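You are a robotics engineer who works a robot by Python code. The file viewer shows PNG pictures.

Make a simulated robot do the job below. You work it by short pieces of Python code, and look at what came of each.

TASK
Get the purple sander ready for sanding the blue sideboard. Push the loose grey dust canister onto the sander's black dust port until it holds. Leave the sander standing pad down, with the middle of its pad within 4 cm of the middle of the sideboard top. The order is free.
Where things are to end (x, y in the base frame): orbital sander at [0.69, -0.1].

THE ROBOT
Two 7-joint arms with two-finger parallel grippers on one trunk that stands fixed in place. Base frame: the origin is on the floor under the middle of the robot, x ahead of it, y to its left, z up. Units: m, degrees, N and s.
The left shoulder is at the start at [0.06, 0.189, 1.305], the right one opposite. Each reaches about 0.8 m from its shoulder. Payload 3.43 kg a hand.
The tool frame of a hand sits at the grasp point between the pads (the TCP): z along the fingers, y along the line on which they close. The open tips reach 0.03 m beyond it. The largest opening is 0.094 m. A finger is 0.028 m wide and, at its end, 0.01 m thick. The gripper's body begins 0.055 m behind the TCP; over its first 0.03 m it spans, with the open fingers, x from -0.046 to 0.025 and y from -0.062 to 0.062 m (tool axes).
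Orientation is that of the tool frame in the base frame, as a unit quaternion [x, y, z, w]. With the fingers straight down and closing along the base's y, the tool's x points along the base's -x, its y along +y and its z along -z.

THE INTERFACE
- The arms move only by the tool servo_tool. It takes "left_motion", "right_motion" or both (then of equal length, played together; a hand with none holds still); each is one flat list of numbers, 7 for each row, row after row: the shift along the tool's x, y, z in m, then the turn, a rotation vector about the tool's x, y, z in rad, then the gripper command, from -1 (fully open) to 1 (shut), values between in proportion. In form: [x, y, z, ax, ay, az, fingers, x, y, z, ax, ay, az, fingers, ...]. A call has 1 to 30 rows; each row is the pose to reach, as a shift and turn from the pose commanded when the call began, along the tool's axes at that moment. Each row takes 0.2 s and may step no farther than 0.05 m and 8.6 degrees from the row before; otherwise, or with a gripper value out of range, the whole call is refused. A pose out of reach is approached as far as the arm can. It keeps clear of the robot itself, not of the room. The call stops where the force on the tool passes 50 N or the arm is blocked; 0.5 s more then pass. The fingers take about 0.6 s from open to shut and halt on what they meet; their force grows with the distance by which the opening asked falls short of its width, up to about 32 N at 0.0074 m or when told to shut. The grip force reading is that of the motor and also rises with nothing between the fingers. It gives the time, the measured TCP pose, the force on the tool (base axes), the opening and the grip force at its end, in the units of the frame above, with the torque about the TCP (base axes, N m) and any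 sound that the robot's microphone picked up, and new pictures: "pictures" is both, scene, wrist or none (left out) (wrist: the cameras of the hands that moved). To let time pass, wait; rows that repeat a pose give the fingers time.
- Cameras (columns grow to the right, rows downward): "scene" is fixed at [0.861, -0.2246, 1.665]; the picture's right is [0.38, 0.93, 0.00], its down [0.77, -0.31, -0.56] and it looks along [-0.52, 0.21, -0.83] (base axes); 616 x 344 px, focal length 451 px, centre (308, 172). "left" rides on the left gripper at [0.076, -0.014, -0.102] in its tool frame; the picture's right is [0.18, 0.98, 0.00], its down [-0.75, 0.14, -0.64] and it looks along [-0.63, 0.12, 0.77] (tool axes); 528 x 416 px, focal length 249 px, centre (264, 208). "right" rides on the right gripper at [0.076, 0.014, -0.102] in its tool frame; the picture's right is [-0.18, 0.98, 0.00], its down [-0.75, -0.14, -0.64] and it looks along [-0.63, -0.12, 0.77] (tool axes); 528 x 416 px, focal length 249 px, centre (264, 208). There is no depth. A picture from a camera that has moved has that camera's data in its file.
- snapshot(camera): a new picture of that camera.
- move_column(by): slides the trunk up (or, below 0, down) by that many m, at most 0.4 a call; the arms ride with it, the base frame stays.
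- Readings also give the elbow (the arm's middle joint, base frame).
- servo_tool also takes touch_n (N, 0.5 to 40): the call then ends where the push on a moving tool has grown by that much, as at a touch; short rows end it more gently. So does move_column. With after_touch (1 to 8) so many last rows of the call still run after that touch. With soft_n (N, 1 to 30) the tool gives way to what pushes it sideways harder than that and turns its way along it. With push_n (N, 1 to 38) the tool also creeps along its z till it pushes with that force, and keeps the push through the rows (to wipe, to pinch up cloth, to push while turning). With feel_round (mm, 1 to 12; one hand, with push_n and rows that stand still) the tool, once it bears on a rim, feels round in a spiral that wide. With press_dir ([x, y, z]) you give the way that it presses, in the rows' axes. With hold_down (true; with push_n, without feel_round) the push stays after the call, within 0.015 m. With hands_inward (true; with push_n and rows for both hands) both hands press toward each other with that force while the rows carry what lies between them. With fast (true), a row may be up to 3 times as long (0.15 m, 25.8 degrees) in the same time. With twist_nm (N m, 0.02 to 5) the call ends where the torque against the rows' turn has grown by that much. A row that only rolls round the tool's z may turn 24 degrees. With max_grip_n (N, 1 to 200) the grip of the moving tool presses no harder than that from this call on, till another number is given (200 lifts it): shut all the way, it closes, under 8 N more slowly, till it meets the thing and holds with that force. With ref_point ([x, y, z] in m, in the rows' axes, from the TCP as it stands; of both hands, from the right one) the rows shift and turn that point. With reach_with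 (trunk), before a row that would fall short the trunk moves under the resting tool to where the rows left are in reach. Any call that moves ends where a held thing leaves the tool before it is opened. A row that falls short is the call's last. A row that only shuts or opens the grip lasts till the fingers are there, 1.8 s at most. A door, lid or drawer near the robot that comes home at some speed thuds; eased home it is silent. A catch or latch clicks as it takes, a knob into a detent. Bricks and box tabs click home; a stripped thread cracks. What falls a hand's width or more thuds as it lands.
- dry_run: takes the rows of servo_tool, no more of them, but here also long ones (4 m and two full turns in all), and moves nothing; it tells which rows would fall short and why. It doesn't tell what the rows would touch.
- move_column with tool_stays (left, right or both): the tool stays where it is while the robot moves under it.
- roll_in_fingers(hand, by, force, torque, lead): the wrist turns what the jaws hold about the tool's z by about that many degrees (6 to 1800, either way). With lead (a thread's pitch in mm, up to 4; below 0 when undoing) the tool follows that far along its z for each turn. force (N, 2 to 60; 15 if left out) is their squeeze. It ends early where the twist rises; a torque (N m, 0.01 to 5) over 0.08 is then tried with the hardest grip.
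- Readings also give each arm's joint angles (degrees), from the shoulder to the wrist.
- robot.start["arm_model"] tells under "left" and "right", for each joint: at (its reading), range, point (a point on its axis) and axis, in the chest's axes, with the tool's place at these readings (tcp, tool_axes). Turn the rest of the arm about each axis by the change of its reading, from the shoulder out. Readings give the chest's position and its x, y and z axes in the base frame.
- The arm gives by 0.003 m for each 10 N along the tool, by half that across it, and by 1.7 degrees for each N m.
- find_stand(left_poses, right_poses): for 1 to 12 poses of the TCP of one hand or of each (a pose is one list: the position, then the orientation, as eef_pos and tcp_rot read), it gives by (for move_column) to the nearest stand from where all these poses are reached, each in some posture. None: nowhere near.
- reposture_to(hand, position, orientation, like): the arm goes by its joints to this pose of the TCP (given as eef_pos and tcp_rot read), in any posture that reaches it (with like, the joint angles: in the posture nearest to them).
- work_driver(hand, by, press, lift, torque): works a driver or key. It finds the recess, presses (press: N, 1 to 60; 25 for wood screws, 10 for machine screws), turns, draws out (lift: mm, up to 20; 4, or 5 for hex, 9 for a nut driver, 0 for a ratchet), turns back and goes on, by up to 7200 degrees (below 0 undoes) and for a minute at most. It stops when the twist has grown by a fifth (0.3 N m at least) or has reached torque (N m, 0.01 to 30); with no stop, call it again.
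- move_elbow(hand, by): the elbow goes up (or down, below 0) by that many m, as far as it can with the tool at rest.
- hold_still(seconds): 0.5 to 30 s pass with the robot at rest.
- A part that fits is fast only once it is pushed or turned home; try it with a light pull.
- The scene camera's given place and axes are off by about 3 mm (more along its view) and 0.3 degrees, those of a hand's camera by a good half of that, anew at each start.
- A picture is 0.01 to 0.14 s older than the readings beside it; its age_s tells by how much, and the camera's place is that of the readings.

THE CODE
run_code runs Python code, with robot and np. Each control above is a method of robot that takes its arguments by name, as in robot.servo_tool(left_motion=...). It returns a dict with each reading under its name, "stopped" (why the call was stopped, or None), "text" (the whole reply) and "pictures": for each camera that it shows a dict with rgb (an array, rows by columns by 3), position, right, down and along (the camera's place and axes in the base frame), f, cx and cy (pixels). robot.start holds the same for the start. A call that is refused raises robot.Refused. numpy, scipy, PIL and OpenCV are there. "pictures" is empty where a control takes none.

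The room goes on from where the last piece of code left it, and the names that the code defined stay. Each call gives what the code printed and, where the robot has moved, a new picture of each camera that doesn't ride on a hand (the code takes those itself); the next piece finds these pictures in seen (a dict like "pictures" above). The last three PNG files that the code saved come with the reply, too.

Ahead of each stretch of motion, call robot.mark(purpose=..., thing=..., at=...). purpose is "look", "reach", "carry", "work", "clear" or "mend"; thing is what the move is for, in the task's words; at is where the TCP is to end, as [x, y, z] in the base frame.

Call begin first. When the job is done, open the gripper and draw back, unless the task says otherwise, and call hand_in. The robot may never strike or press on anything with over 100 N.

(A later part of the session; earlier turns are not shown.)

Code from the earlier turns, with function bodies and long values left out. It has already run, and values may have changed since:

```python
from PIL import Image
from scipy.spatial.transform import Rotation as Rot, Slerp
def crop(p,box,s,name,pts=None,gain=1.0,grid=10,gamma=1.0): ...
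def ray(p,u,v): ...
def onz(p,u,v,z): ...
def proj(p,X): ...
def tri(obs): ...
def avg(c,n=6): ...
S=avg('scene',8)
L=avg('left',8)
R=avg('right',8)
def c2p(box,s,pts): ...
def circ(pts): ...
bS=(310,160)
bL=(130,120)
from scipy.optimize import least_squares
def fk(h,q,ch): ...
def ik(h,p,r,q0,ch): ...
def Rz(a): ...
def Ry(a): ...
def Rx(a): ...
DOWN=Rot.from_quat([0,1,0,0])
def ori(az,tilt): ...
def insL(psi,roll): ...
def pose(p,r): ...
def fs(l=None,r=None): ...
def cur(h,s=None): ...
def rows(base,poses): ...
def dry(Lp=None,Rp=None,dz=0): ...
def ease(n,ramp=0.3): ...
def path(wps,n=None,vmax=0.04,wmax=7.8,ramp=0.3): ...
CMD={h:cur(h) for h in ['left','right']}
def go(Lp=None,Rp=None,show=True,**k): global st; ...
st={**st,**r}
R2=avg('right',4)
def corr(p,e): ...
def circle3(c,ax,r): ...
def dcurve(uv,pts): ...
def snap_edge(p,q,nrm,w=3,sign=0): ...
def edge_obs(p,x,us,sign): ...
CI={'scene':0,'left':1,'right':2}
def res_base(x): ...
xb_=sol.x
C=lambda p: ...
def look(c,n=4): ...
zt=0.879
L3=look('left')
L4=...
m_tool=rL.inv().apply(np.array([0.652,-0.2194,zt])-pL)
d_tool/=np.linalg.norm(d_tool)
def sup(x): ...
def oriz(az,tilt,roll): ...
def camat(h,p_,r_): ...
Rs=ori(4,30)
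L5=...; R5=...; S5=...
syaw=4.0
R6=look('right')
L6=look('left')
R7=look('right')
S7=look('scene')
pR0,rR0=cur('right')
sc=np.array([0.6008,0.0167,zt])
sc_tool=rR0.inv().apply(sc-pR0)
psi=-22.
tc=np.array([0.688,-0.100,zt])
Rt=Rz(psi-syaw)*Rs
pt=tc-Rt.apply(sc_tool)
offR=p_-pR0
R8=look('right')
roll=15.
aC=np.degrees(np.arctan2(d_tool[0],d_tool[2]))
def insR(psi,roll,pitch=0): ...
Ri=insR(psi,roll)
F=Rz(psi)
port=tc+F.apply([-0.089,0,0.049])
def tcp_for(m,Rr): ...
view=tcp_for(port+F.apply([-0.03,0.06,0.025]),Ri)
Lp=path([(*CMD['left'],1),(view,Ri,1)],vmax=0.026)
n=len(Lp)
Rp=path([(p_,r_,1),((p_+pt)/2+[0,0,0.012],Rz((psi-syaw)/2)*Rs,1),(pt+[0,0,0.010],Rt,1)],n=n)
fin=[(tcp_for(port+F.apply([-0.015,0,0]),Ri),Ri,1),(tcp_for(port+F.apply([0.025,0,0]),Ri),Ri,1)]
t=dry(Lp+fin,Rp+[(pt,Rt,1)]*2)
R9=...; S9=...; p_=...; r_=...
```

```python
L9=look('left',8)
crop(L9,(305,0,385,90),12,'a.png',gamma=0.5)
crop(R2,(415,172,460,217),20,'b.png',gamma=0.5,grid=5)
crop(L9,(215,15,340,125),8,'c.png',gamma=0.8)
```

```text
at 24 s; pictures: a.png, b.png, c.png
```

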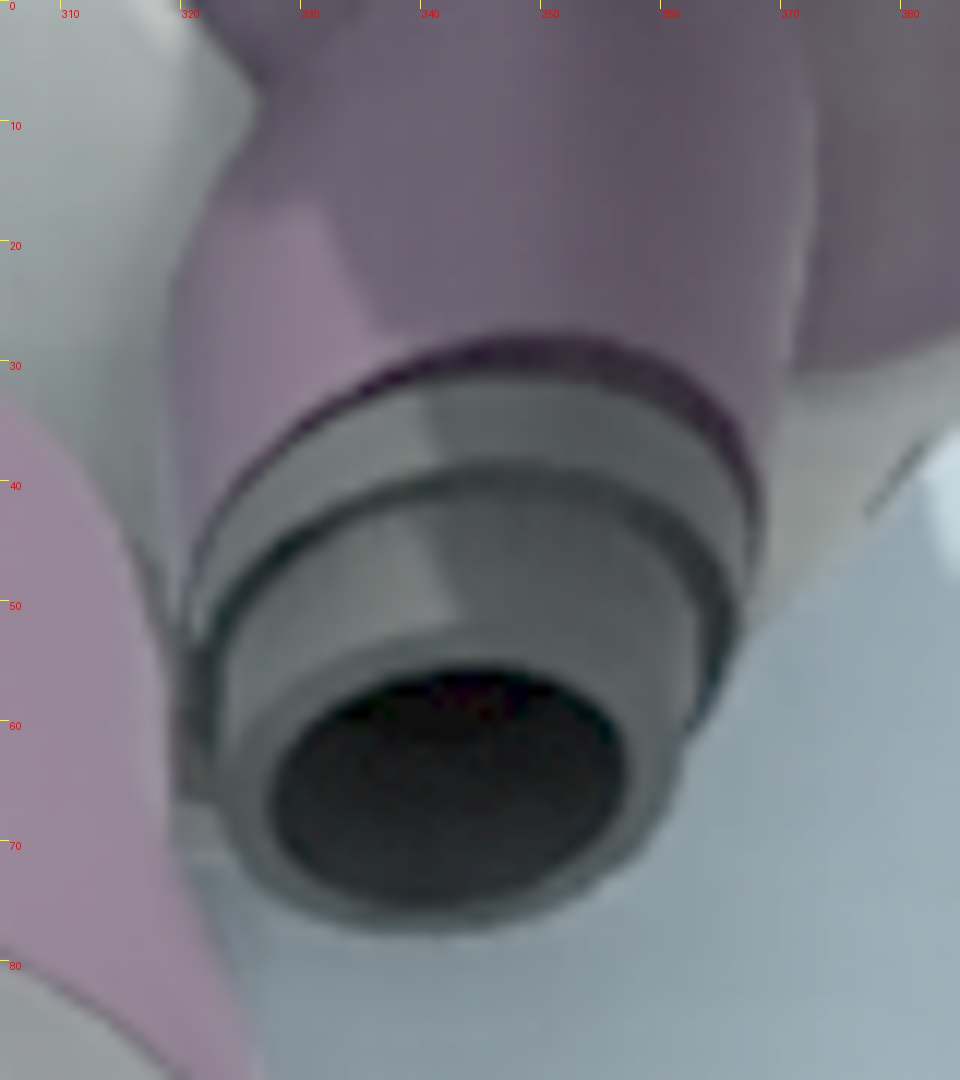

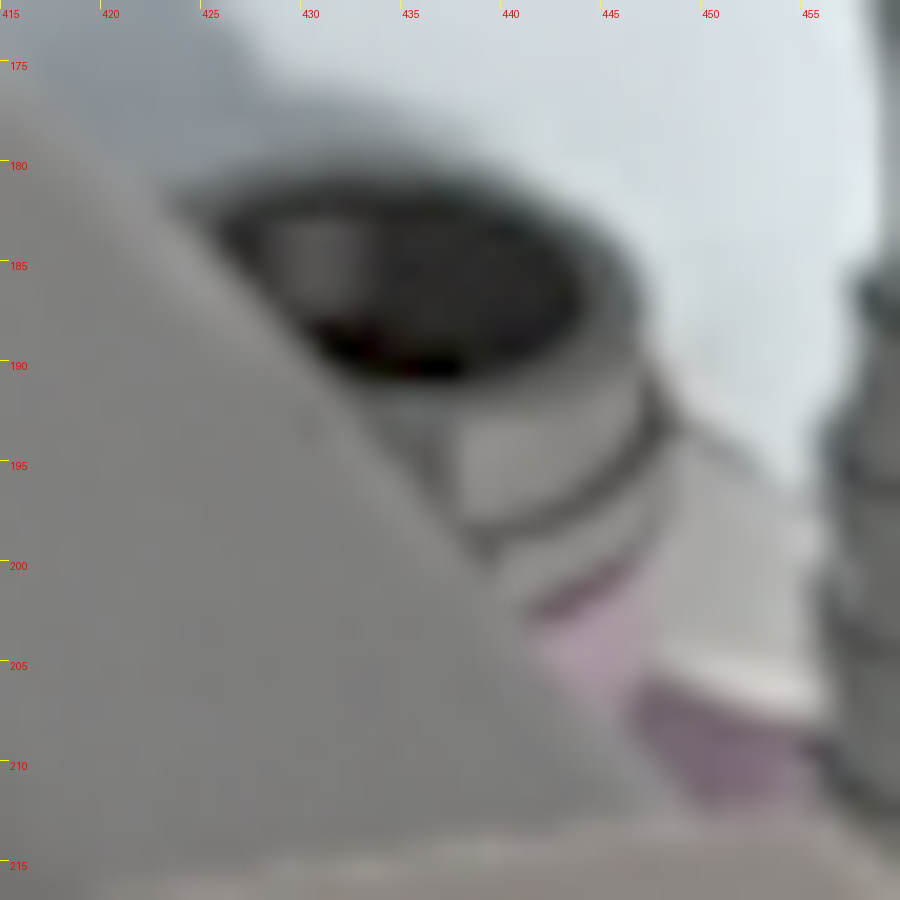

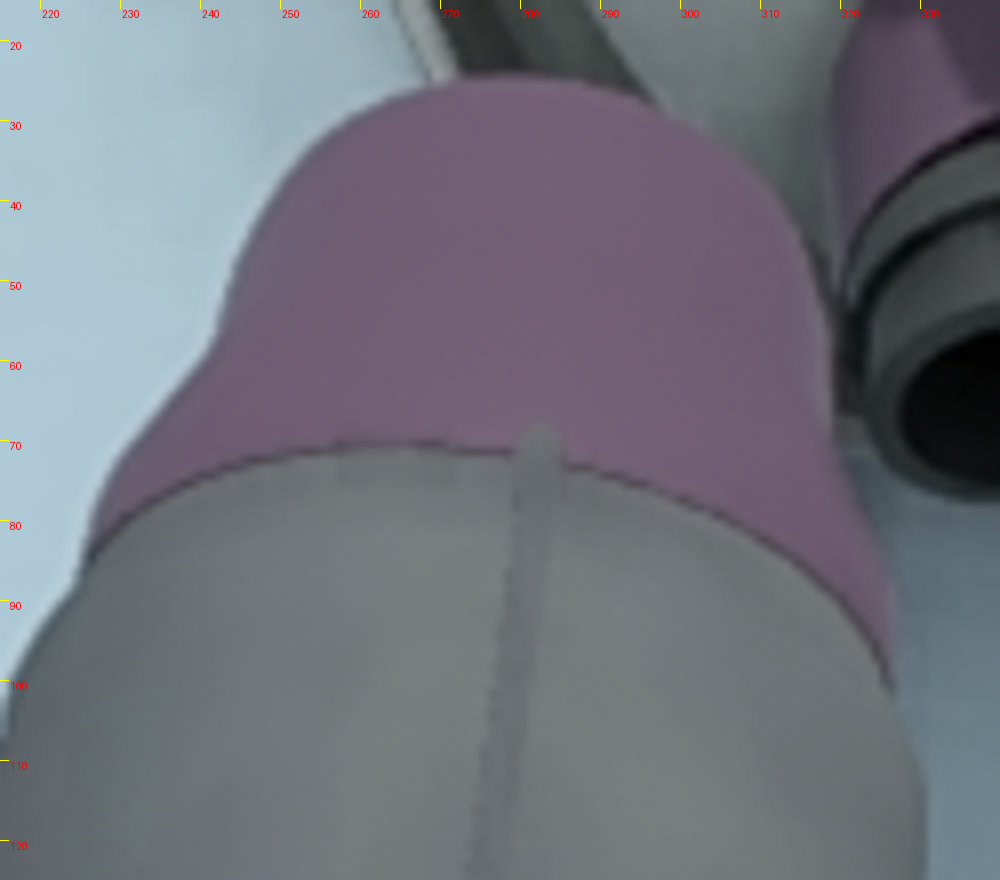

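```python
pR9,rR9=R9['tcp'];b9=(305,0);bR2=(415,172);bR=(340,90)
portnew=[(0,L9,c2p(b9,12,[(270,800),(290,745),(350,695),(420,670),(490,664),(560,680),(612,720),(628,775),(600,840),(530,888),(440,908),(350,897),(290,860)])),
(1,L9,c2p(b9,12,[(222,820),(262,886),(340,924),(440,936),(540,917),(620,868),(672,800),(420,626),(350,645),(285,685)])),
(2,L9,c2p(b9,12,[(203,640),(240,580),(310,515),(400,474),(500,459),(590,470),(670,508),(722,570),(738,630),(712,710)])),
(3,L9,c2p(b9,12,[(215,550),(265,475),(340,415),(430,382),(530,371),(620,385),(690,425),(738,485)])),
(4,L9,c2p(b9,12,[(200,540),(255,455),(340,385),(440,343),(540,329),(640,345),(715,395),(757,470),(765,520)]))]
portold=[(0,R2,c2p(bR2,20,[(225,228),(300,195),(400,190),(500,215),(565,260),(585,305),(545,352),(460,378),(380,377)])),
(1,R2,c2p(bR2,20,[(560,200),(620,245),(648,300)])),
(2,R2,c2p(bR2,20,[(480,545),(560,525),(630,475),(672,425)])),
(3,R2,c2p(bR2,20,[(530,603),(590,578),(640,535)])),
(0,R,c2p(bR,9,[(383,437),(405,415),(445,409),(485,420),(500,440),(475,457),(440,461),(400,455)])),
(2,R,c2p(bR,9,[(345,483),(385,512),(440,523),(490,518)])),
(0,L,c2p(bL,8,[(425,237),(460,239),(485,255),(488,272),(465,292),(428,300)])),
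(2,L,c2p(bL,8,[(425,355),(470,348),(505,330),(525,303)])),
(4,L,c2p(bL,8,[(425,393),(470,385),(510,362),(532,338)])),
(3,S,c2p(bS,7,[(300,418),(335,390),(372,372)])),
(1,S,c2p(bS,7,[(286,378),(305,358),(330,343),(358,333)]))]
bc=(215,15)
canheld=[(0,L9,c2p(bc,8,[(250,235),(282,183),(330,133),(390,97),(450,79),(510,73),(580,81),(650,105),(720,147),(775,200),(810,260)])),
(1,L9,c2p(bc,8,[(92,555),(130,518),(190,482),(270,455),(370,443),(470,448),(600,469),(700,502),(780,547),(845,605),(885,665)])),
(0,S5,c2p((410,80),12,[(812,680),(790,735),(730,805),(670,848),(625,863)])),
(1,S5,c2p((410,80),12,[(685,478),(620,492),(550,540),(490,600),(440,670),(420,740)]))]
L3['cam']='left'
canobs2=[(0,L3,[(x/2,y/2) for x,y in [(495,80),(510,62),(532,52),(555,49),(580,53),(605,67),(623,88)]])]
def res_all(x):
    out=[res_base(x[:39])];E=x[:18].reshape(3,6);C=lambda p:corr(p,E[CI[p['cam']]]);y=x[39:]
    tip=y[:3];ax=(Rz(np.degrees(y[3]))*Ry(np.degrees(y[4]))).apply([1,0,0]);rr=y[5:10];ss=[0,0,y[10],y[11],y[11]]
    for k,p,pts in portnew:out.append(dcurve(proj(C(p),circle3(tip+ax*ss[k],ax,rr[k])),np.array(pts))/0.5)
    T=Rot.from_rotvec(y[15:18])*rR0*rR9.inv();tip0=pR0+T.apply(tip-pR9)+y[12:15];ax0=T.apply(ax)
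    out+=[y[12:15]/0.0005,y[15:18]/0.003]
    for k,p,pts in portold:out.append(dcurve(proj(C(p),circle3(tip0+ax0*ss[k],ax0,rr[k])),np.array(pts))/0.7)
    m=y[18:21];d=Rot.from_rotvec([0,y[21],0]).apply(d_tool)+[0,y[22],0];d/=np.linalg.norm(d)
    p4,r4=L4['tcp'];m0=r4.inv().apply(np.array([x[21],x[22],x[18]])-p4);m0[1]=0
    out+=[(m-m0)/0.0005,y[21:23]/0.005]
    for k,p,pts in canheld:
        pp,r_=p['tcp'] if 'tcp' in p else L5['tcp']
        out.append(dcurve(proj(C(p),circle3(pp+r_.apply(m-d*[0,x[23]][k]),r_.apply(d),x[26+k])),np.array(pts))/0.7)
    for k,p,pts in canobs2: out.append(dcurve(proj(C(p),circle3([x[21],x[22],x[18]],[0,0,1],x[26])),np.array(pts))/1.0)
    return np.concatenate(out)
y0=np.r_[port,np.radians(psi),0,0.0105,0.0135,0.0155,0.0155,0.017,0.012,0.02,np.zeros(6),m_tool,0,0]
sol=least_squares(res_all,np.r_[xb_,y0],x_scale=1e-3,loss='soft_l1',max_nfev=40);xa=sol.x;sd=np.sqrt(np.diag(np.linalg.inv(sol.jac.T@sol.jac)))
print(np.sqrt(np.mean(sol.fun**2)),'\n',xa[:18].reshape(3,6),'\n',xa[18:30]);y=xa[39:]
print('tip',y[:3],sd[39:42],'yaw,pitch',np.degrees(y[3:5]),np.degrees(sd[42:44]),'r',y[5:10],'s',y[10:12],'T',y[12:18],'m',y[18:21],sd[57:60],m_tool,np.degrees(y[21:23]))
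```

```text
0.725719488977319 
 [[-0.0015 -0.0005 -0.002  -0.0044 -0.0006 -0.0022]
 [ 0.002  -0.0015 -0.0007  0.0015  0.0022  0.0002]
 [-0.0011 -0.      0.0024 -0.0022  0.0006  0.0023]] 
 [ 0.8803  0.4184  0.9586  0.6522 -0.2204  0.0285  0.0952  0.1036  0.0193
  0.0273  0.0301  0.0245]
tip [ 0.6056 -0.0681  0.9253] [0.0006 0.0009 0.0013] yaw,pitch [-23.3513   3.0696] [0.763 0.949] r [0.0106 0.0136 0.0162 0.0158 0.0176] s [0.0082 0.0148] T [ 0.0002  0.0003 -0.0001  0.0006 -0.0014 -0.0008] m [ 0.055  -0.0008  0.0573] [0.0005 0.0004 0.0014] [0.0558 0.     0.0576] [-0.0555  0.0655]
at 24 s; pictures: none, as the robot has not moved
```

```python
E=xa[:18].reshape(3,6)
m_tool=y[18:21].copy();port=y[:3].copy();port[2]+=0.0005
yawP,pitP=-22.8,2.0;F=Rz(yawP)*Ry(pitP);Ri=insR(yawP,roll,pitP)
pre=tcp_for(port+F.apply([-0.012,0,0]),Ri)
robot.mark(purpose='carry',thing='grey dust canister',at=pre.round(3).tolist())
CMD['left']=cur('left')
Lp=path([(*CMD['left'],1),(tcp_for(port+F.apply([-0.024,0.015,0.005]),Ri),Ri,1),(pre,Ri,1)],vmax=0.014);n=len(Lp)
p_,r_=CMD['right'];Rp=[(p_-[0,0,0.0015*min(1,(i+1)/3)],r_,1) for i in range(n)]
r=go(Lp,Rp);print(n,pre)
L10=look('left',8);R10=look('right');S10=look('scene')
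Image.fromarray(L10['rgb']).resize((1056,832),Image.LANCZOS).save('a.png')
crop(L10,(235,0,325,60),12,'b.png',gamma=0.5,pts=np.r_[proj(C(L10),circle3(y[:3],F.apply([1,0,0]),y[5])[::8]),proj(C(L10),circle3(y[:3],F.apply([1,0,0]),y[6])[::8])])
```

```text
time: 25.5
left_eef_pos: [0.5206, -0.0326, 0.9315]
left_tcp_rot: [0.917, -0.133, 0.327, 0.187]
left_ft_force: [-1.4, 0.6, 0.2]
left_ft_torque: [0.02, 0.02, 0.03]
left_width: 0.0617
left_gripper_force: 32.1
left_joint angles: [-21.1, 27.5, 46.6, 83.6, -30.3, -23.8, -142.8]
left_elbow: [0.2818, 0.1039, 1.3187]
right_eef_pos: [0.7017, -0.1069, 0.9847]
right_tcp_rot: [0.184, 0.948, -0.053, 0.255]
right_ft_force: [-0.9, 1.1, -4.7]
right_ft_torque: [0.03, 0.0, -0.07]
right_width: 0.078
right_gripper_force: 31.7
right_joint angles: [-12.7, 61.9, 8.8, 47.6, -27.4, 39.6, 52.6]
right_elbow: [0.3549, -0.124, 1.2609]
left joints allow a turn about the tool's z of: [90.0, -320.0]
right joints allow a turn about the tool's z of: [120.0, -220.0]
trunk travel left (down, up): [-0.738, 0.252]
chest position: [0.004, 0.0, 1.1663]
chest axes: [[1.0, 0.0, -0.0033], [0.0, 1.0, 0.0002], [0.0033, -0.0002, 1.0]]
6 [ 0.5215 -0.0328  0.9321]
at 26 s; pictures: scene, a.png, b.png
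```

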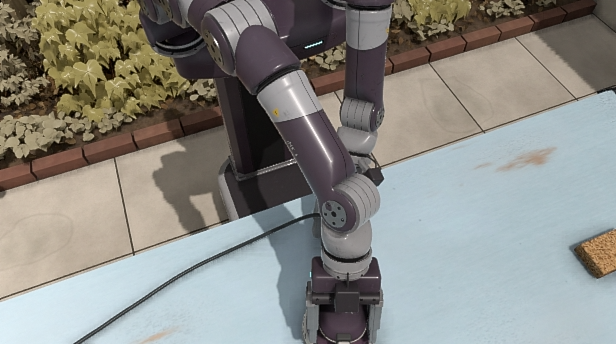

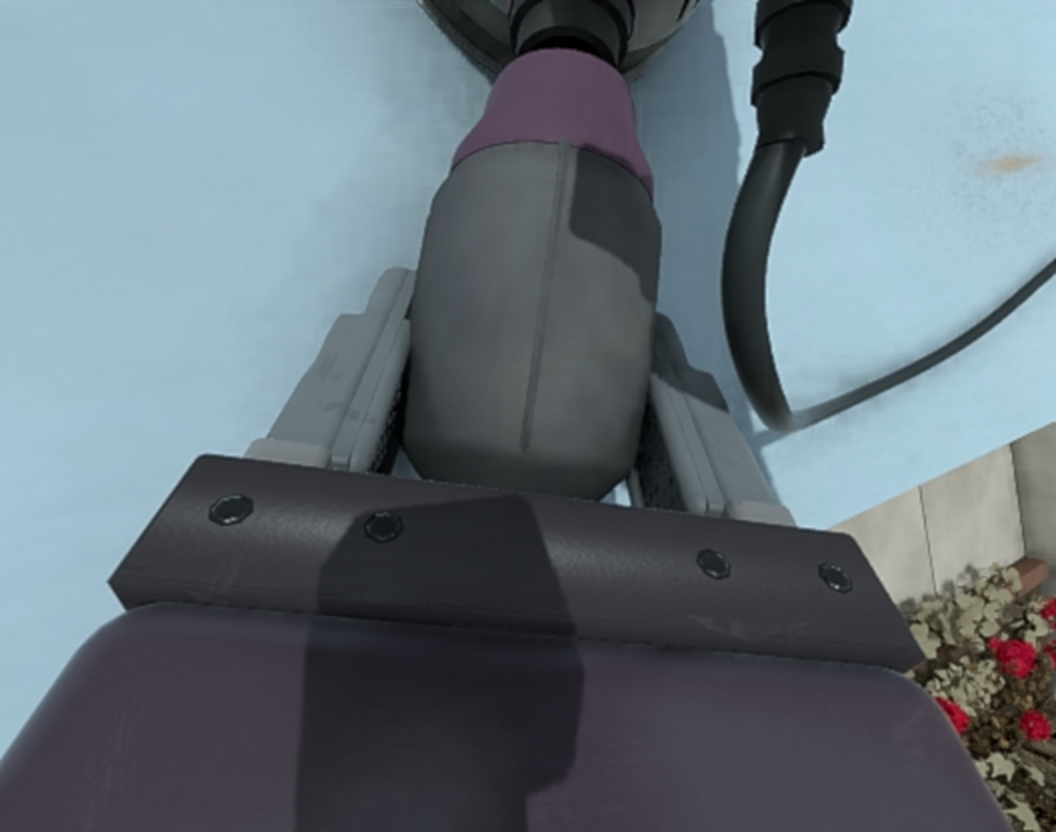

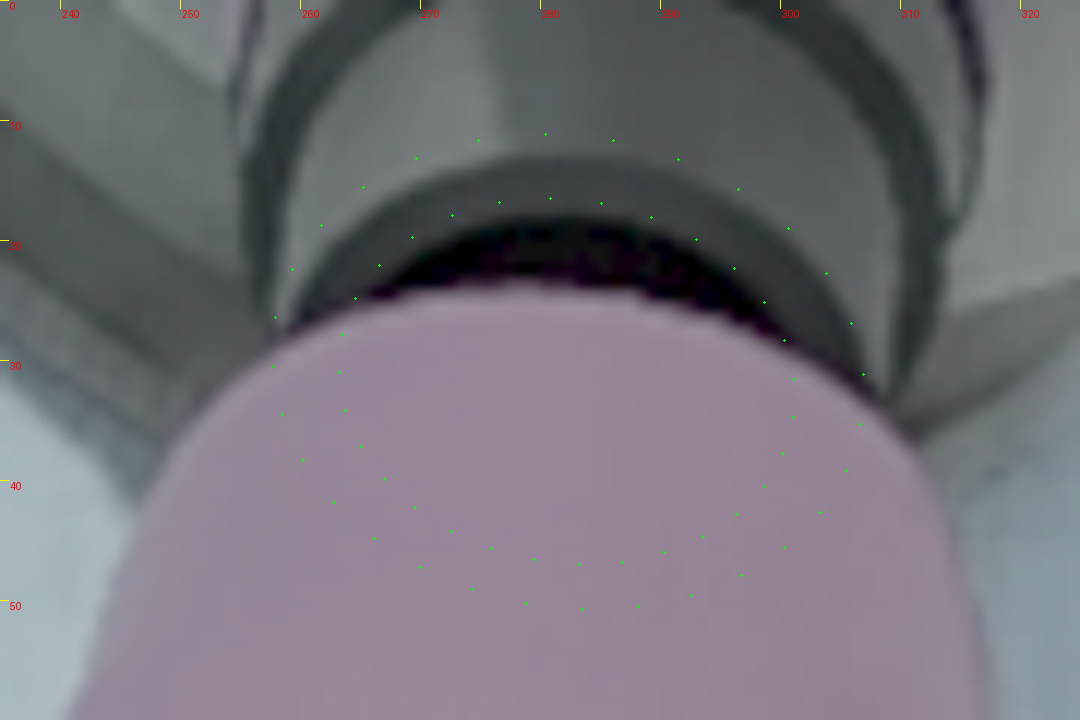

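```python
r=robot.snapshot(camera='right');print(r.keys());print(r['text'])
crop(R10,(100,0,440,270),3,'a.png',gamma=0.7);crop(S10,(250,160,410,344),5,'b.png',gamma=0.7)
import cv2
def shift(a,b,box):
    g=lambda p:cv2.cvtColor(p['rgb'],cv2.COLOR_RGB2GRAY).astype(np.float32)[box[1]:box[3],box[0]:box[2]]
    W=np.eye(2,3,dtype=np.float32)
    try:cc,W=cv2.findTransformECC(g(a),g(b),W,cv2.MOTION_TRANSLATION,(3,200,1e-6),None,3)
    except Exception as e:return None
    return W[:,2].round(2),round(cc,3)
for a,b in[(R7,R8),(R8,R9),(R9,R10)]:print([shift(a,b,bx) for bx in [(120,140,165,190),(260,75,340,125),(100,60,200,140)]])
print([shift(S9,S10,bx) for bx in [(325,328,365,344),(310,255,380,310),(300,305,308,340)]])
print(R9['position'],R10['position'])
```

```text
dict_keys(['stopped', 'text', 'taken', 'pictures'])
taken
[(array([-0.  ,  0.02], dtype=float32), 1.0), (array([-0.02,  0.01], dtype=float32), 0.995), (array([-0.08, -0.09], dtype=float32), 1.0)]
[(array([-0.  , -0.02], dtype=float32), 0.998), (array([-0.28,  0.16], dtype=float32), 0.979), (array([0.1, 0.6], dtype=float32), 1.0)]
[(array([ 0.01, -0.02], dtype=float32), 1.0), (array([0.05, 0.05], dtype=float32), 0.997), (array([0.05, 0.03], dtype=float32), 1.0)]
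[(array([-0.45,  0.06], dtype=float32), 0.966), (array([-0.57,  0.06], dtype=float32), 0.991), None]
[ 0.5969 -0.0471  1.0336] [ 0.5974 -0.0476  1.0327]
at 26 s; pictures: a.png, b.png
```

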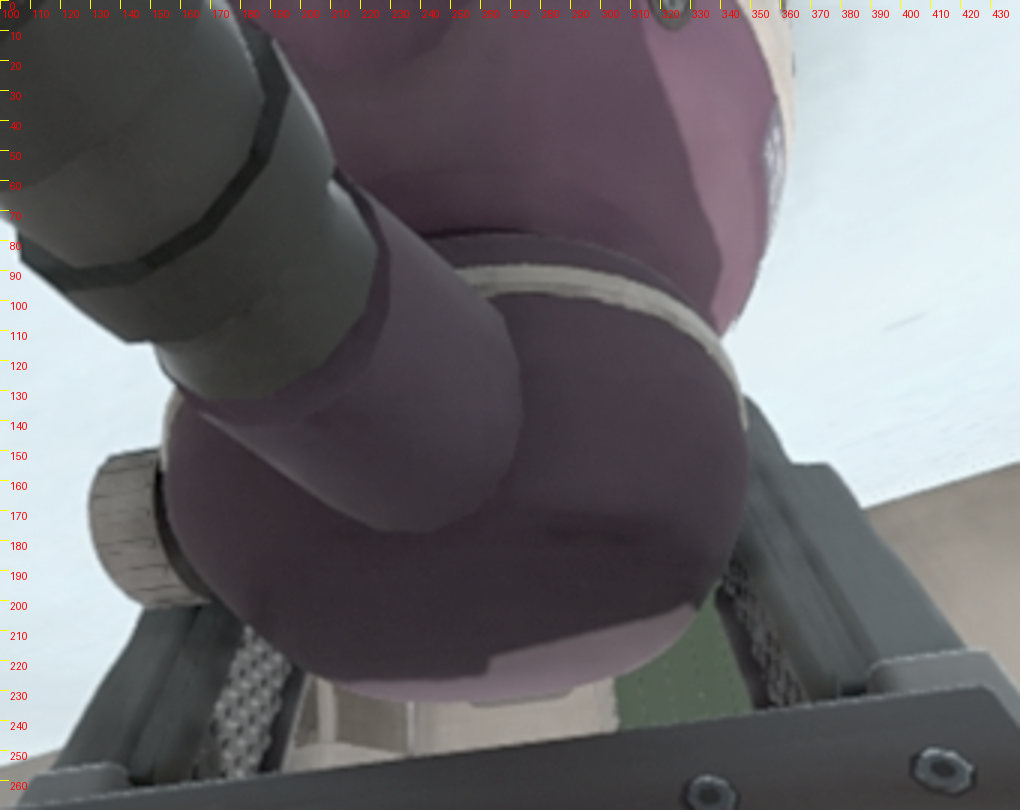

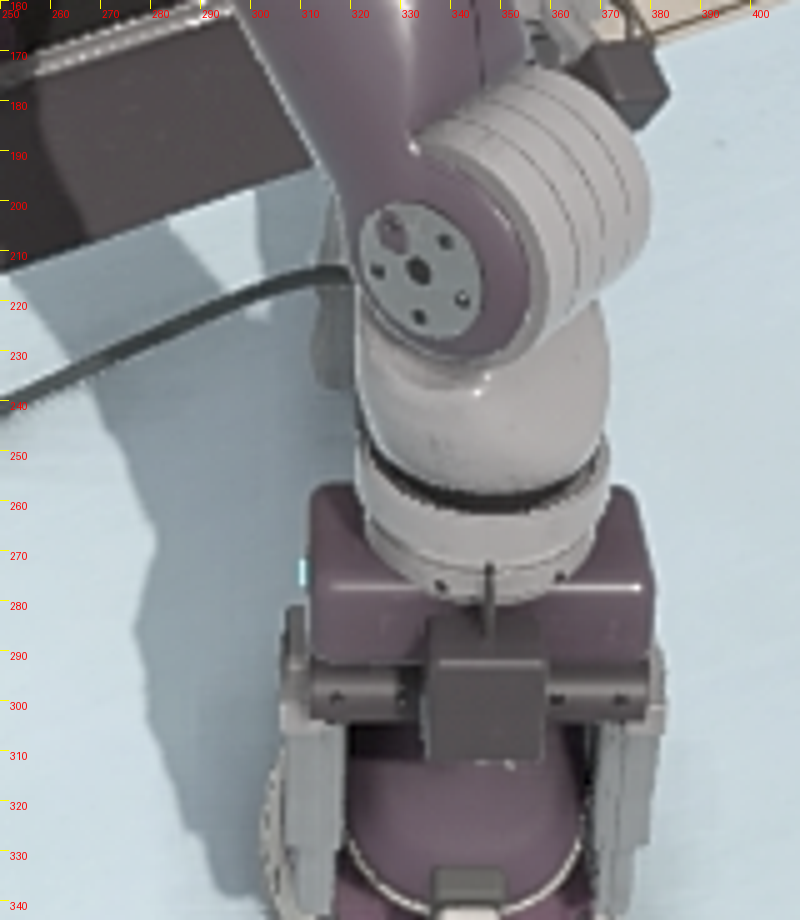

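```python
for nm,p in dict(L3=L3,L4=L4,L5=L5,L6=L6,L9=L9,L10=L10,R5=R5,R6=R6,R7=R7,R8=R8,R9=R9,R10=R10).items():
    pp,r_=p['tcp'];print(nm,r_.inv().apply(p['position']-pp),r_.inv().apply(p['along']),r_.inv().apply(p['right']))
b10=(235,0)
port10=[(0,L10,c2p(b10,12,[(385,278),(430,247),(490,223),(555,214),(620,222),(680,245),(730,278),(770,322)])),
(1,L10,c2p(b10,12,[(292,315),(325,265),(380,213),(450,173),(520,156),(590,156),(670,175),(750,220),(815,285),(855,345)])),
(2,L10,c2p(b10,12,[(242,220),(245,160),(265,100),(300,45),(340,3),(820,8),(875,60),(920,130),(943,200),(945,270),(935,340)]))]
def sil_cyl(p,c0,c1,r):
    ax=(c1-c0)/np.linalg.norm(c1-c0);w=p['position']-c0;w-=ax*(w@ax);D=np.linalg.norm(w);w/=D;u=np.cross(ax,w);ca=r/D;sa=np.sqrt(1-ca*ca)
    return [proj(p,np.array([c0,c1])+r*(w*ca+s*u*sa)) for s in(1,-1)]
def res_all2(x):
    out=[res_all(x[:62])];E=x[:18].reshape(3,6);C=lambda p:corr(p,E[CI[p['cam']]]);y=x[39:];dl=x[62:65]
    ax=(Rz(np.degrees(y[3]))*Ry(np.degrees(y[4]))).apply([1,0,0]);ss=[0,0,y[10]]
    for k,p,pts in port10:out.append(dcurve(proj(C(p),circle3(y[:3]+dl+ax*ss[k],ax,y[5+k])),np.array(pts))/0.5)
    out.append((dl-[0,-0.0005,-0.0003])/SIGD);return np.concatenate(out)
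for SIGD in [0.0004,0.0015]:
    sol=least_squares(res_all2,np.r_[xa,0,0,0],x_scale=1e-3,loss='soft_l1',max_nfev=25);x2=sol.x;y2=x2[39:]
    pL,rL=cur('left');mw=pL+rL.apply(y2[18:21]);print(np.sqrt(np.mean(sol.fun**2)),'tip',y2[:3]+x2[62:],x2[62:],np.degrees(y2[3:5]),y2[5:12],'m',y2[18:21],'port-mouth in port frame',F.inv().apply(y2[:3]+x2[62:]-mw),'zt',x2[18])
print(F.inv().apply(rL.apply(d_tool)))
```

```text
L3 [ 0.0768 -0.015  -0.1004] [-0.6324  0.116   0.7658] [0.1823 0.9833 0.0016]
L4 [ 0.0763 -0.0154 -0.1009] [-0.6289  0.1184  0.7684] [ 0.1836  0.9829 -0.0011]
L5 [ 0.0754 -0.0154 -0.1026] [-0.6321  0.1196  0.7656] [ 0.1844  0.9828 -0.0014]
L6 [ 0.0754 -0.0151 -0.1027] [-0.632   0.1182  0.7658] [0.1839 0.9829 0.    ]
L9 [ 0.0768 -0.016  -0.101 ] [-0.6305  0.1181  0.7672] [ 0.1831  0.9831 -0.0008]
L10 [ 0.0774 -0.0149 -0.1002] [-0.6313  0.1178  0.7666] [ 0.1826  0.9833 -0.0008]
R5 [ 0.0776  0.0153 -0.1012] [-0.6314 -0.1171  0.7666] [-0.1841  0.9829 -0.0014]
R6 [ 0.0768  0.0159 -0.1027] [-0.633  -0.1185  0.7652] [-0.1836  0.9829  0.0003]
R7 [ 0.0772  0.0169 -0.1035] [-0.6314 -0.1194  0.7662] [-0.1852  0.9827  0.0005]
R8 [ 0.0766  0.0155 -0.1014] [-0.6312 -0.1173  0.7666] [-0.1834  0.9831 -0.0005]
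R9 [ 0.0777  0.0152 -0.1043] [-0.6312 -0.1207  0.7662] [-0.1846  0.9827  0.0027]
R10 [ 0.0786  0.0154 -0.1014] [-0.6293 -0.121   0.7677] [-0.1858  0.9826  0.0026]
0.7155177566539582 tip [ 0.605  -0.0685  0.9249] [-0.0005 -0.0004 -0.0006] [-23.5339   3.5281] [0.0106 0.0134 0.0164 0.0158 0.0176 0.0079 0.0148] m [ 0.0551 -0.0008  0.0575] port-mouth in port frame [ 0.0123 -0.0005 -0.0006] zt 0.8801854503702364
0.7101009038435796 tip [ 0.6047 -0.0683  0.9252] [-0.0007 -0.0003 -0.0004] [-23.5418   3.6116] [0.0106 0.0134 0.0164 0.0158 0.0176 0.0078 0.0148] m [ 0.0551 -0.0008  0.0574] port-mouth in port frame [ 0.0121 -0.0004 -0.0004] zt 0.8802695606963495
[1.     0.0013 0.0035]
at 26 s; pictures: none, as the robot has not moved
```

```python
E=x2[:18].reshape(3,6);m_tool=y2[18:21].copy();tip=y2[:3]+x2[62:]
def rep():
    pL,rL=cur('left');print('mouth rel. tip',F.inv().apply(pL+rL.apply(m_tool)-tip),'axis',F.inv().apply(rL.apply(d_tool)),'FL',F.inv().apply(st['left_ft_force']).round(1),'FR',F.inv().apply(st['right_ft_force']).round(1),'R moved',F.inv().apply(cur('right')[0]-[0.7018,-0.1068,0.9832]))
robot.mark(purpose='work',thing='grey dust canister onto the dust port',at=tcp_for(tip+F.apply([0.015,0,0]),Ri).round(3).tolist())
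p_,r_=CMD['left']
Lp=[(p_+F.apply([s,-0.0004,-0.0004]),r_,1) for s in [0.003,0.007,0.010,0.012,0.014,0.016,0.018,0.020,0.022,0.024,0.026,0.028]]
r=go(Lp,touch_n=6);rep()
L11=look('left');R11=look('right')
Image.fromarray(L11['rgb']).resize((1056,832),Image.LANCZOS).save('a.png');crop(L11,(235,0,325,60),12,'b.png',gamma=0.5)
```

```text
time: 27.5
left_eef_pos: [0.5336, -0.0388, 0.9301]
left_tcp_rot: [0.917, -0.134, 0.327, 0.187]
left_ft_force: [-1.1, 0.1, -1.1]
left_ft_torque: [0.01, -0.03, -0.03]
left_width: 0.0617
left_gripper_force: 31.8
left_joint angles: [-21.2, 29.9, 44.6, 81.5, -32.3, -22.3, -140.6]
left_elbow: [0.284, 0.1041, 1.3121]
right_eef_pos: [0.7018, -0.108, 0.9846]
right_tcp_rot: [0.187, 0.948, -0.053, 0.253]
right_ft_force: [0.8, 0.5, -8.0]
right_ft_torque: [-0.06, -0.25, -0.04]
right_width: 0.078
right_gripper_force: 31.7
right_joint angles: [-12.5, 61.9, 8.6, 47.5, -27.1, 39.8, 52.4]
right_elbow: [0.3549, -0.124, 1.2609]
left joints allow a turn about the tool's z of: [100.0, -320.0]
trunk travel left (down, up): [-0.738, 0.252]
chest position: [0.004, -0.0014, 1.1656]
chest axes: [[1.0, 0.0, -0.0038], [0.0, 1.0, 0.0002], [0.0038, -0.0002, 1.0]]
stopped in row 7 (left hand): the force on the tool changed by as much as was asked; the commanded pose now lies on the row's line, as far along as the tool got
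mouth rel. tip [ 0.0023 -0.0004 -0.0005] axis [ 1.     -0.0005  0.0036] FL [-1.  -0.3 -1.1] FR [ 0.8  0.8 -8. ] R moved [ 0.0004 -0.0011  0.0014]
at 27 s; pictures: scene, a.png, b.png
```

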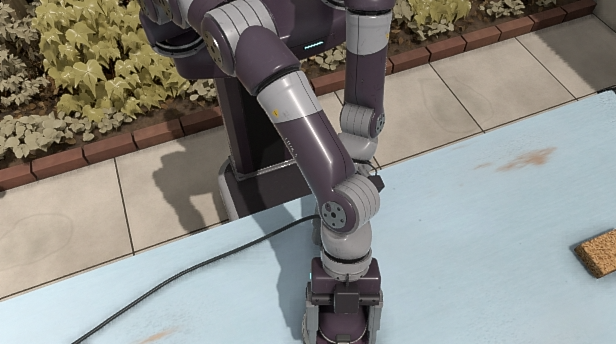

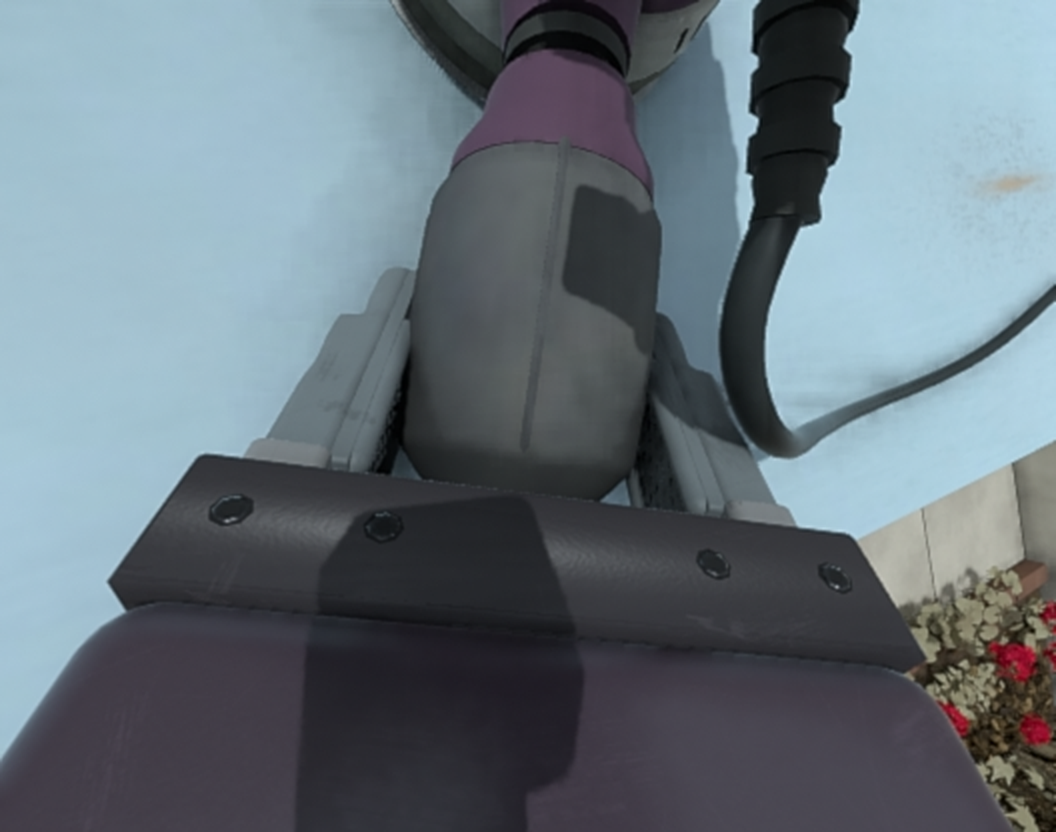

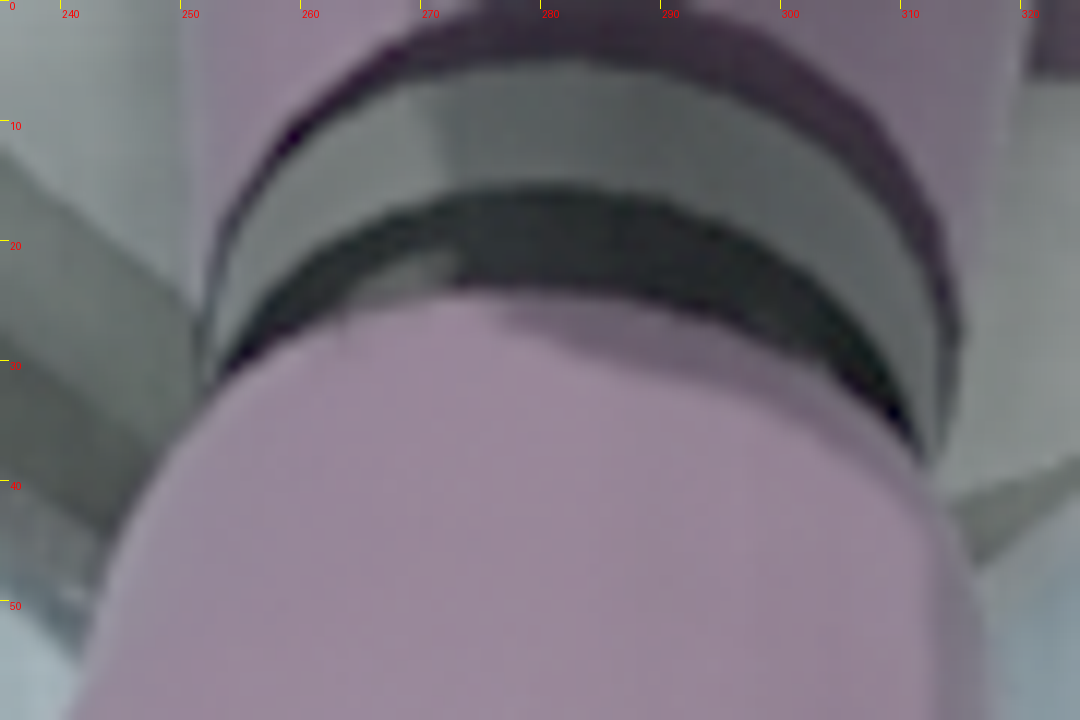

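```python
def port_from(p,obs):
    q=C(p);ax=F.apply([1,0,0]);ss=[0,0,y2[10],y2[11],y2[11]]
    s=least_squares(lambda t:np.concatenate([dcurve(proj(q,circle3(t+ax*ss[k],ax,y2[5+k])),np.array(pts)) for k,pts in obs]),tip,x_scale=1e-3)
    mo=canheld[0][2];m1=canheld[1][2];d=p['tcp'][1].apply(d_tool)
    s2=least_squares(lambda t:np.r_[dcurve(proj(q,circle3(t,d,x2[26])),np.array(mo)),dcurve(proj(q,circle3(t-d*x2[23],d,x2[27])),np.array(m1))],tip,x_scale=1e-3)
    print('tip',s.x,np.std(s.fun).round(2),'mouth',s2.x,np.std(s2.fun).round(2),'mouth-tip',F.inv().apply(s2.x-s.x),'ray',F.inv().apply((s.x-q['position'])/np.linalg.norm(s.x-q['position'])))
port_from(L10,[(k,pts) for k,_,pts in port10])
port_from(L11,[(2,c2p(b10,12,[(222,365),(265,298),(330,242),(410,203),(490,184),(580,183),(670,200),(760,243),(830,305),(885,375),(920,450)])),
(3,c2p(b10,12,[(222,290),(255,212),(310,145),(390,92),(480,64),(570,56),(670,70),(770,112),(860,180),(920,260),(943,340)])),
(4,c2p(b10,12,[(195,330),(218,235),(275,135),(350,60),(440,8),(720,10),(810,58),(890,135),(945,230),(963,330)]))])
print(R11['position']-R10['position'],[shift(R10,R11,bx) for bx in [(120,140,165,190),(260,75,340,125),(100,60,200,140)]])
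```

```text
tip [ 0.6053 -0.0688  0.9247] 0.27 mouth [ 0.5943 -0.0647  0.9258] 0.35 mouth-tip [-0.0118 -0.0005  0.0007] ray [ 0.6417 -0.2677 -0.7187]
tip [ 0.6048 -0.068   0.9275] 0.77 mouth [ 0.6064 -0.0699  0.926 ] 0.35 mouth-tip [ 0.0022 -0.0012 -0.0014] ray [ 0.5949 -0.2817 -0.7528]
[ 0.0005 -0.0019  0.0009] [(array([-0.  , -0.03], dtype=float32), 1.0), (array([-0.  , -0.06], dtype=float32), 0.998), (array([-0.03, -0.11], dtype=float32), 1.0)]
at 27 s; pictures: none, as the robot has not moved
```

```python
p_,r_=CMD['right']
r=go(None,[(p_-[0,0,0.002],r_,1),(p_-[0,0,0.004],r_,1)],show=False);rep()
p_,r_=CMD['left']
r=go([(p_,r_,1)]*3,push_n=24,feel_round=3,press_dir=[float(v) for v in d_tool]);rep()
L12=look('left');R12=look('right')
Image.fromarray(L12['rgb']).resize((1056,832),Image.LANCZOS).save('a.png');crop(L12,(235,0,325,60),12,'b.png',gamma=0.5)
print([shift(R11,R12,bx) for bx in [(120,140,165,190),(260,75,340,125),(100,60,200,140)]])
```

```text
mouth rel. tip [ 0.0015  0.0007 -0.0003] axis [1.     0.0009 0.0017] FL [-0.6  0.7 -0.5] FR [0.4 0.1 0.2] R moved [-0.0002 -0.001   0.0012]
time: 31.4
left_eef_pos: [0.541, -0.039, 0.932]
left_tcp_rot: [0.918, -0.135, 0.33, 0.173]
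left_ft_force: [-4.4, 2.3, 0.8]
left_mean force: [-6.51, 2.72, 0.08]
left_ft_torque: [0.01, -0.15, 0.06]
left_width: 0.0617
left_gripper_force: 32.4
left_joint angles: [-21.8, 30.3, 44.8, 79.2, -29.8, -19.9, -142.7]
left_elbow: [0.2828, 0.0981, 1.3113]
right_eef_pos: [0.7022, -0.1084, 0.9839]
right_tcp_rot: [0.187, 0.949, -0.053, 0.248]
right_ft_force: [1.8, -0.8, -4.3]
right_mean force: [2.56, -1.76, 1.72]
right_ft_torque: [-0.14, -0.13, -0.05]
right_width: 0.078
right_gripper_force: 32.4
right_joint angles: [-12.5, 63.5, 7.5, 45.9, -25.7, 41.4, 50.9]
right_elbow: [0.3545, -0.1217, 1.2579]
left joints allow a turn about the tool's z of: [110.0, -320.0]
the left tool went since the first touch: [0.003, -0.0003, 0.0013]
trunk travel left (down, up): [-0.738, 0.252]
chest position: [0.0028, 0.0, 1.165]
chest axes: [[1.0, -0.0002, -0.0024], [0.0002, 1.0, 0.0001], [0.0024, -0.0001, 1.0]]
heard: snap
stopped in row 3 (left hand): it sank and bears again, or is held from two sides; the commanded pose is now the measured one
mouth rel. tip [0.0092 0.0031 0.0015] axis [1.     0.0091 0.0019] FL [-5.   0.4  0.6] FR [ 2.1 -0.  -4.2] R moved [ 0.001  -0.0013  0.0007]
[(array([ 0.17, -0.31], dtype=float32), 0.992), (array([-0.41, -1.44], dtype=float32), 0.979), (array([-0.17, -5.91], dtype=float32), 0.996)]
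at 31 s; pictures: scene, a.png, b.png
```

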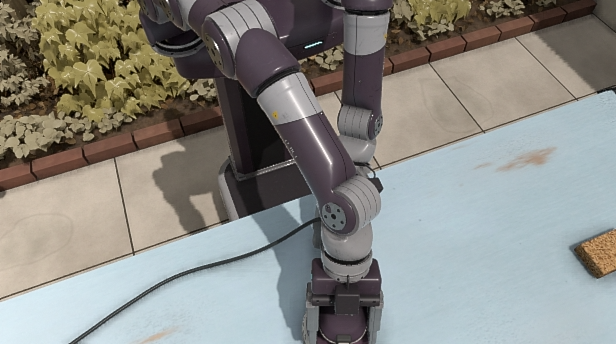

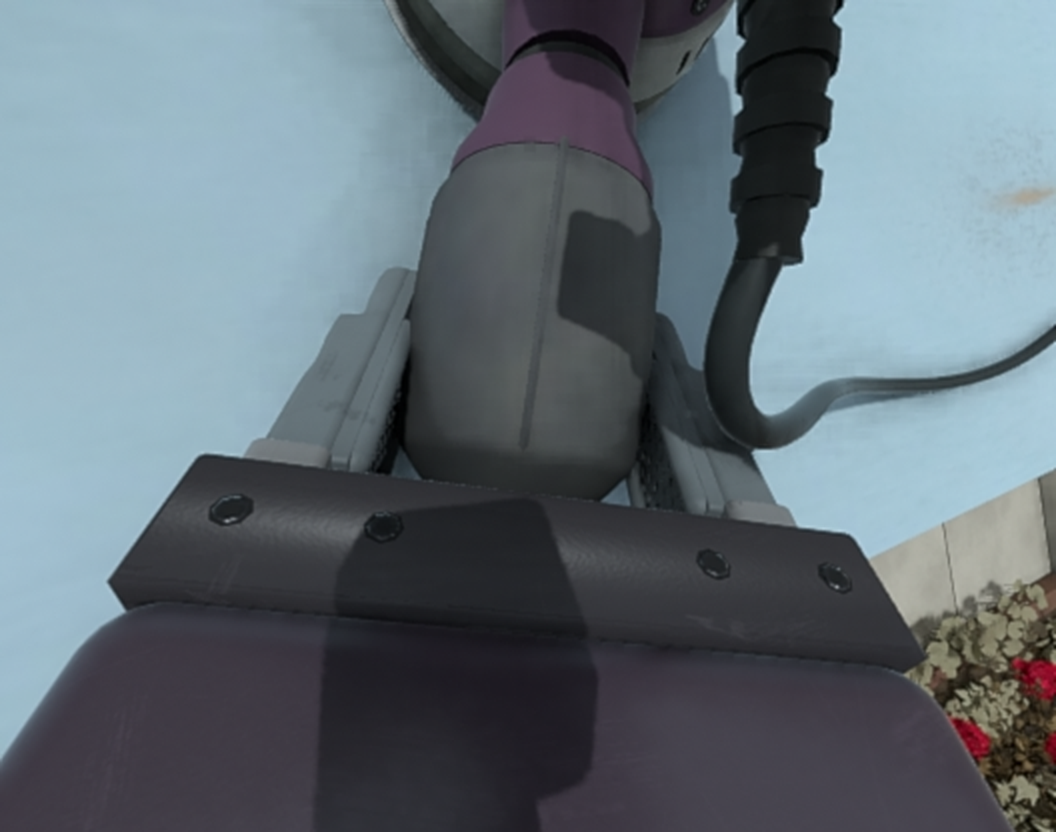

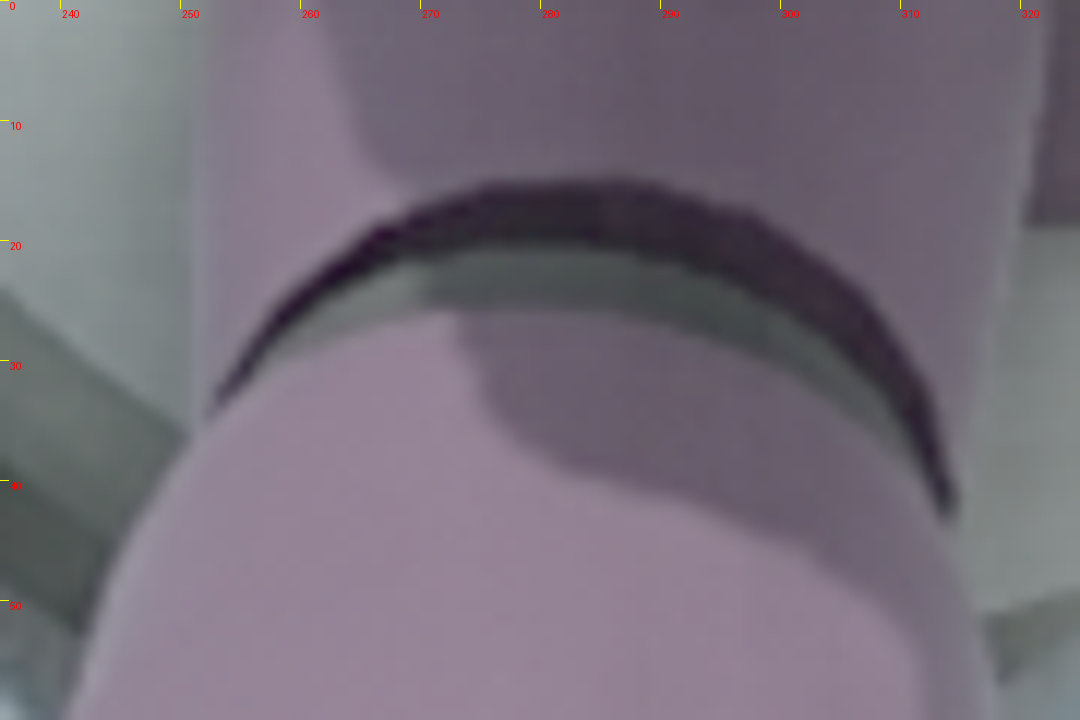

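```python
port_from(L12,[(3,c2p(b10,12,[(290,335),(350,290),(430,258),(520,243),(610,245),(700,265),(790,310),(860,368),(910,440)])),
(4,c2p(b10,12,[(215,405),(270,315),(350,240),(440,195),(530,179),(630,180),(730,207),(820,262),(895,345),(940,430),(955,505)]))])
p_,r_=CMD['left'];dw=r_.apply(d_tool)
robot.mark(purpose='work',thing='grey dust canister, light pull to check that it holds',at=(p_-dw*0.004).round(3).tolist())
r=go([(p_-dw*s,r_,1) for s in [0.001,0.002,0.003,0.004,0.004,0.004]],touch_n=13);rep()
L13=look('left');R13=look('right')
crop(L13,(235,0,325,60),12,'b.png',gamma=0.5)
print(shift(L12,L13,(255,5,310,24)),[shift(R12,R13,bx) for bx in [(120,140,165,190),(260,75,340,125),(100,60,200,140)]])
```

```text
tip [ 0.6062 -0.07    0.923 ] 0.78 mouth [ 0.6119 -0.071   0.9259] 0.35 mouth-tip [0.0056 0.0013 0.0031] ray [ 0.5687 -0.266  -0.7783]
time: 32.9
left_eef_pos: [0.5414, -0.0403, 0.9318]
left_tcp_rot: [0.918, -0.134, 0.331, 0.173]
left_ft_force: [3.7, -1.3, 0.4]
left_mean force: [4.67, -0.77, 0.44]
left_ft_torque: [0.11, -0.12, 0.14]
left_width: 0.0617
left_gripper_force: 32.1
left_joint angles: [-22.0, 29.8, 45.5, 79.3, -28.7, -20.1, -143.6]
left_elbow: [0.2847, 0.0965, 1.3109]
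right_eef_pos: [0.7014, -0.1077, 0.9841]
right_tcp_rot: [0.185, 0.95, -0.052, 0.247]
right_ft_force: [-1.5, -0.4, -9.5]
right_mean force: [-2.34, 1.28, -8.49]
right_ft_torque: [-0.17, -0.12, -0.09]
right_width: 0.078
right_gripper_force: 31.8
right_joint angles: [-12.4, 62.8, 7.9, 46.6, -25.9, 40.9, 51.1]
right_elbow: [0.3536, -0.1267, 1.2599]
left joints allow a turn about the tool's z of: [110.0, -320.0]
trunk travel left (down, up): [-0.738, 0.252]
chest position: [0.0049, -0.0003, 1.165]
chest axes: [[1.0, 0.0, -0.0036], [0.0, 1.0, 0.0002], [0.0036, -0.0002, 1.0]]
mouth rel. tip [0.01   0.0022 0.0015] axis [0.9999 0.0112 0.0036] FL [3.9 0.2 0.5] FR [-0.9 -1.  -9.5] R moved [-0.0001 -0.001   0.0009]
(array([-0.13,  0.27], dtype=float32), 0.991) [(array([ 0.01, -0.01], dtype=float32), 1.0), (array([-0.02, -0.11], dtype=float32), 0.998), (array([ 0.01, -0.25], dtype=float32), 1.0)]
at 33 s; pictures: scene, b.png
```

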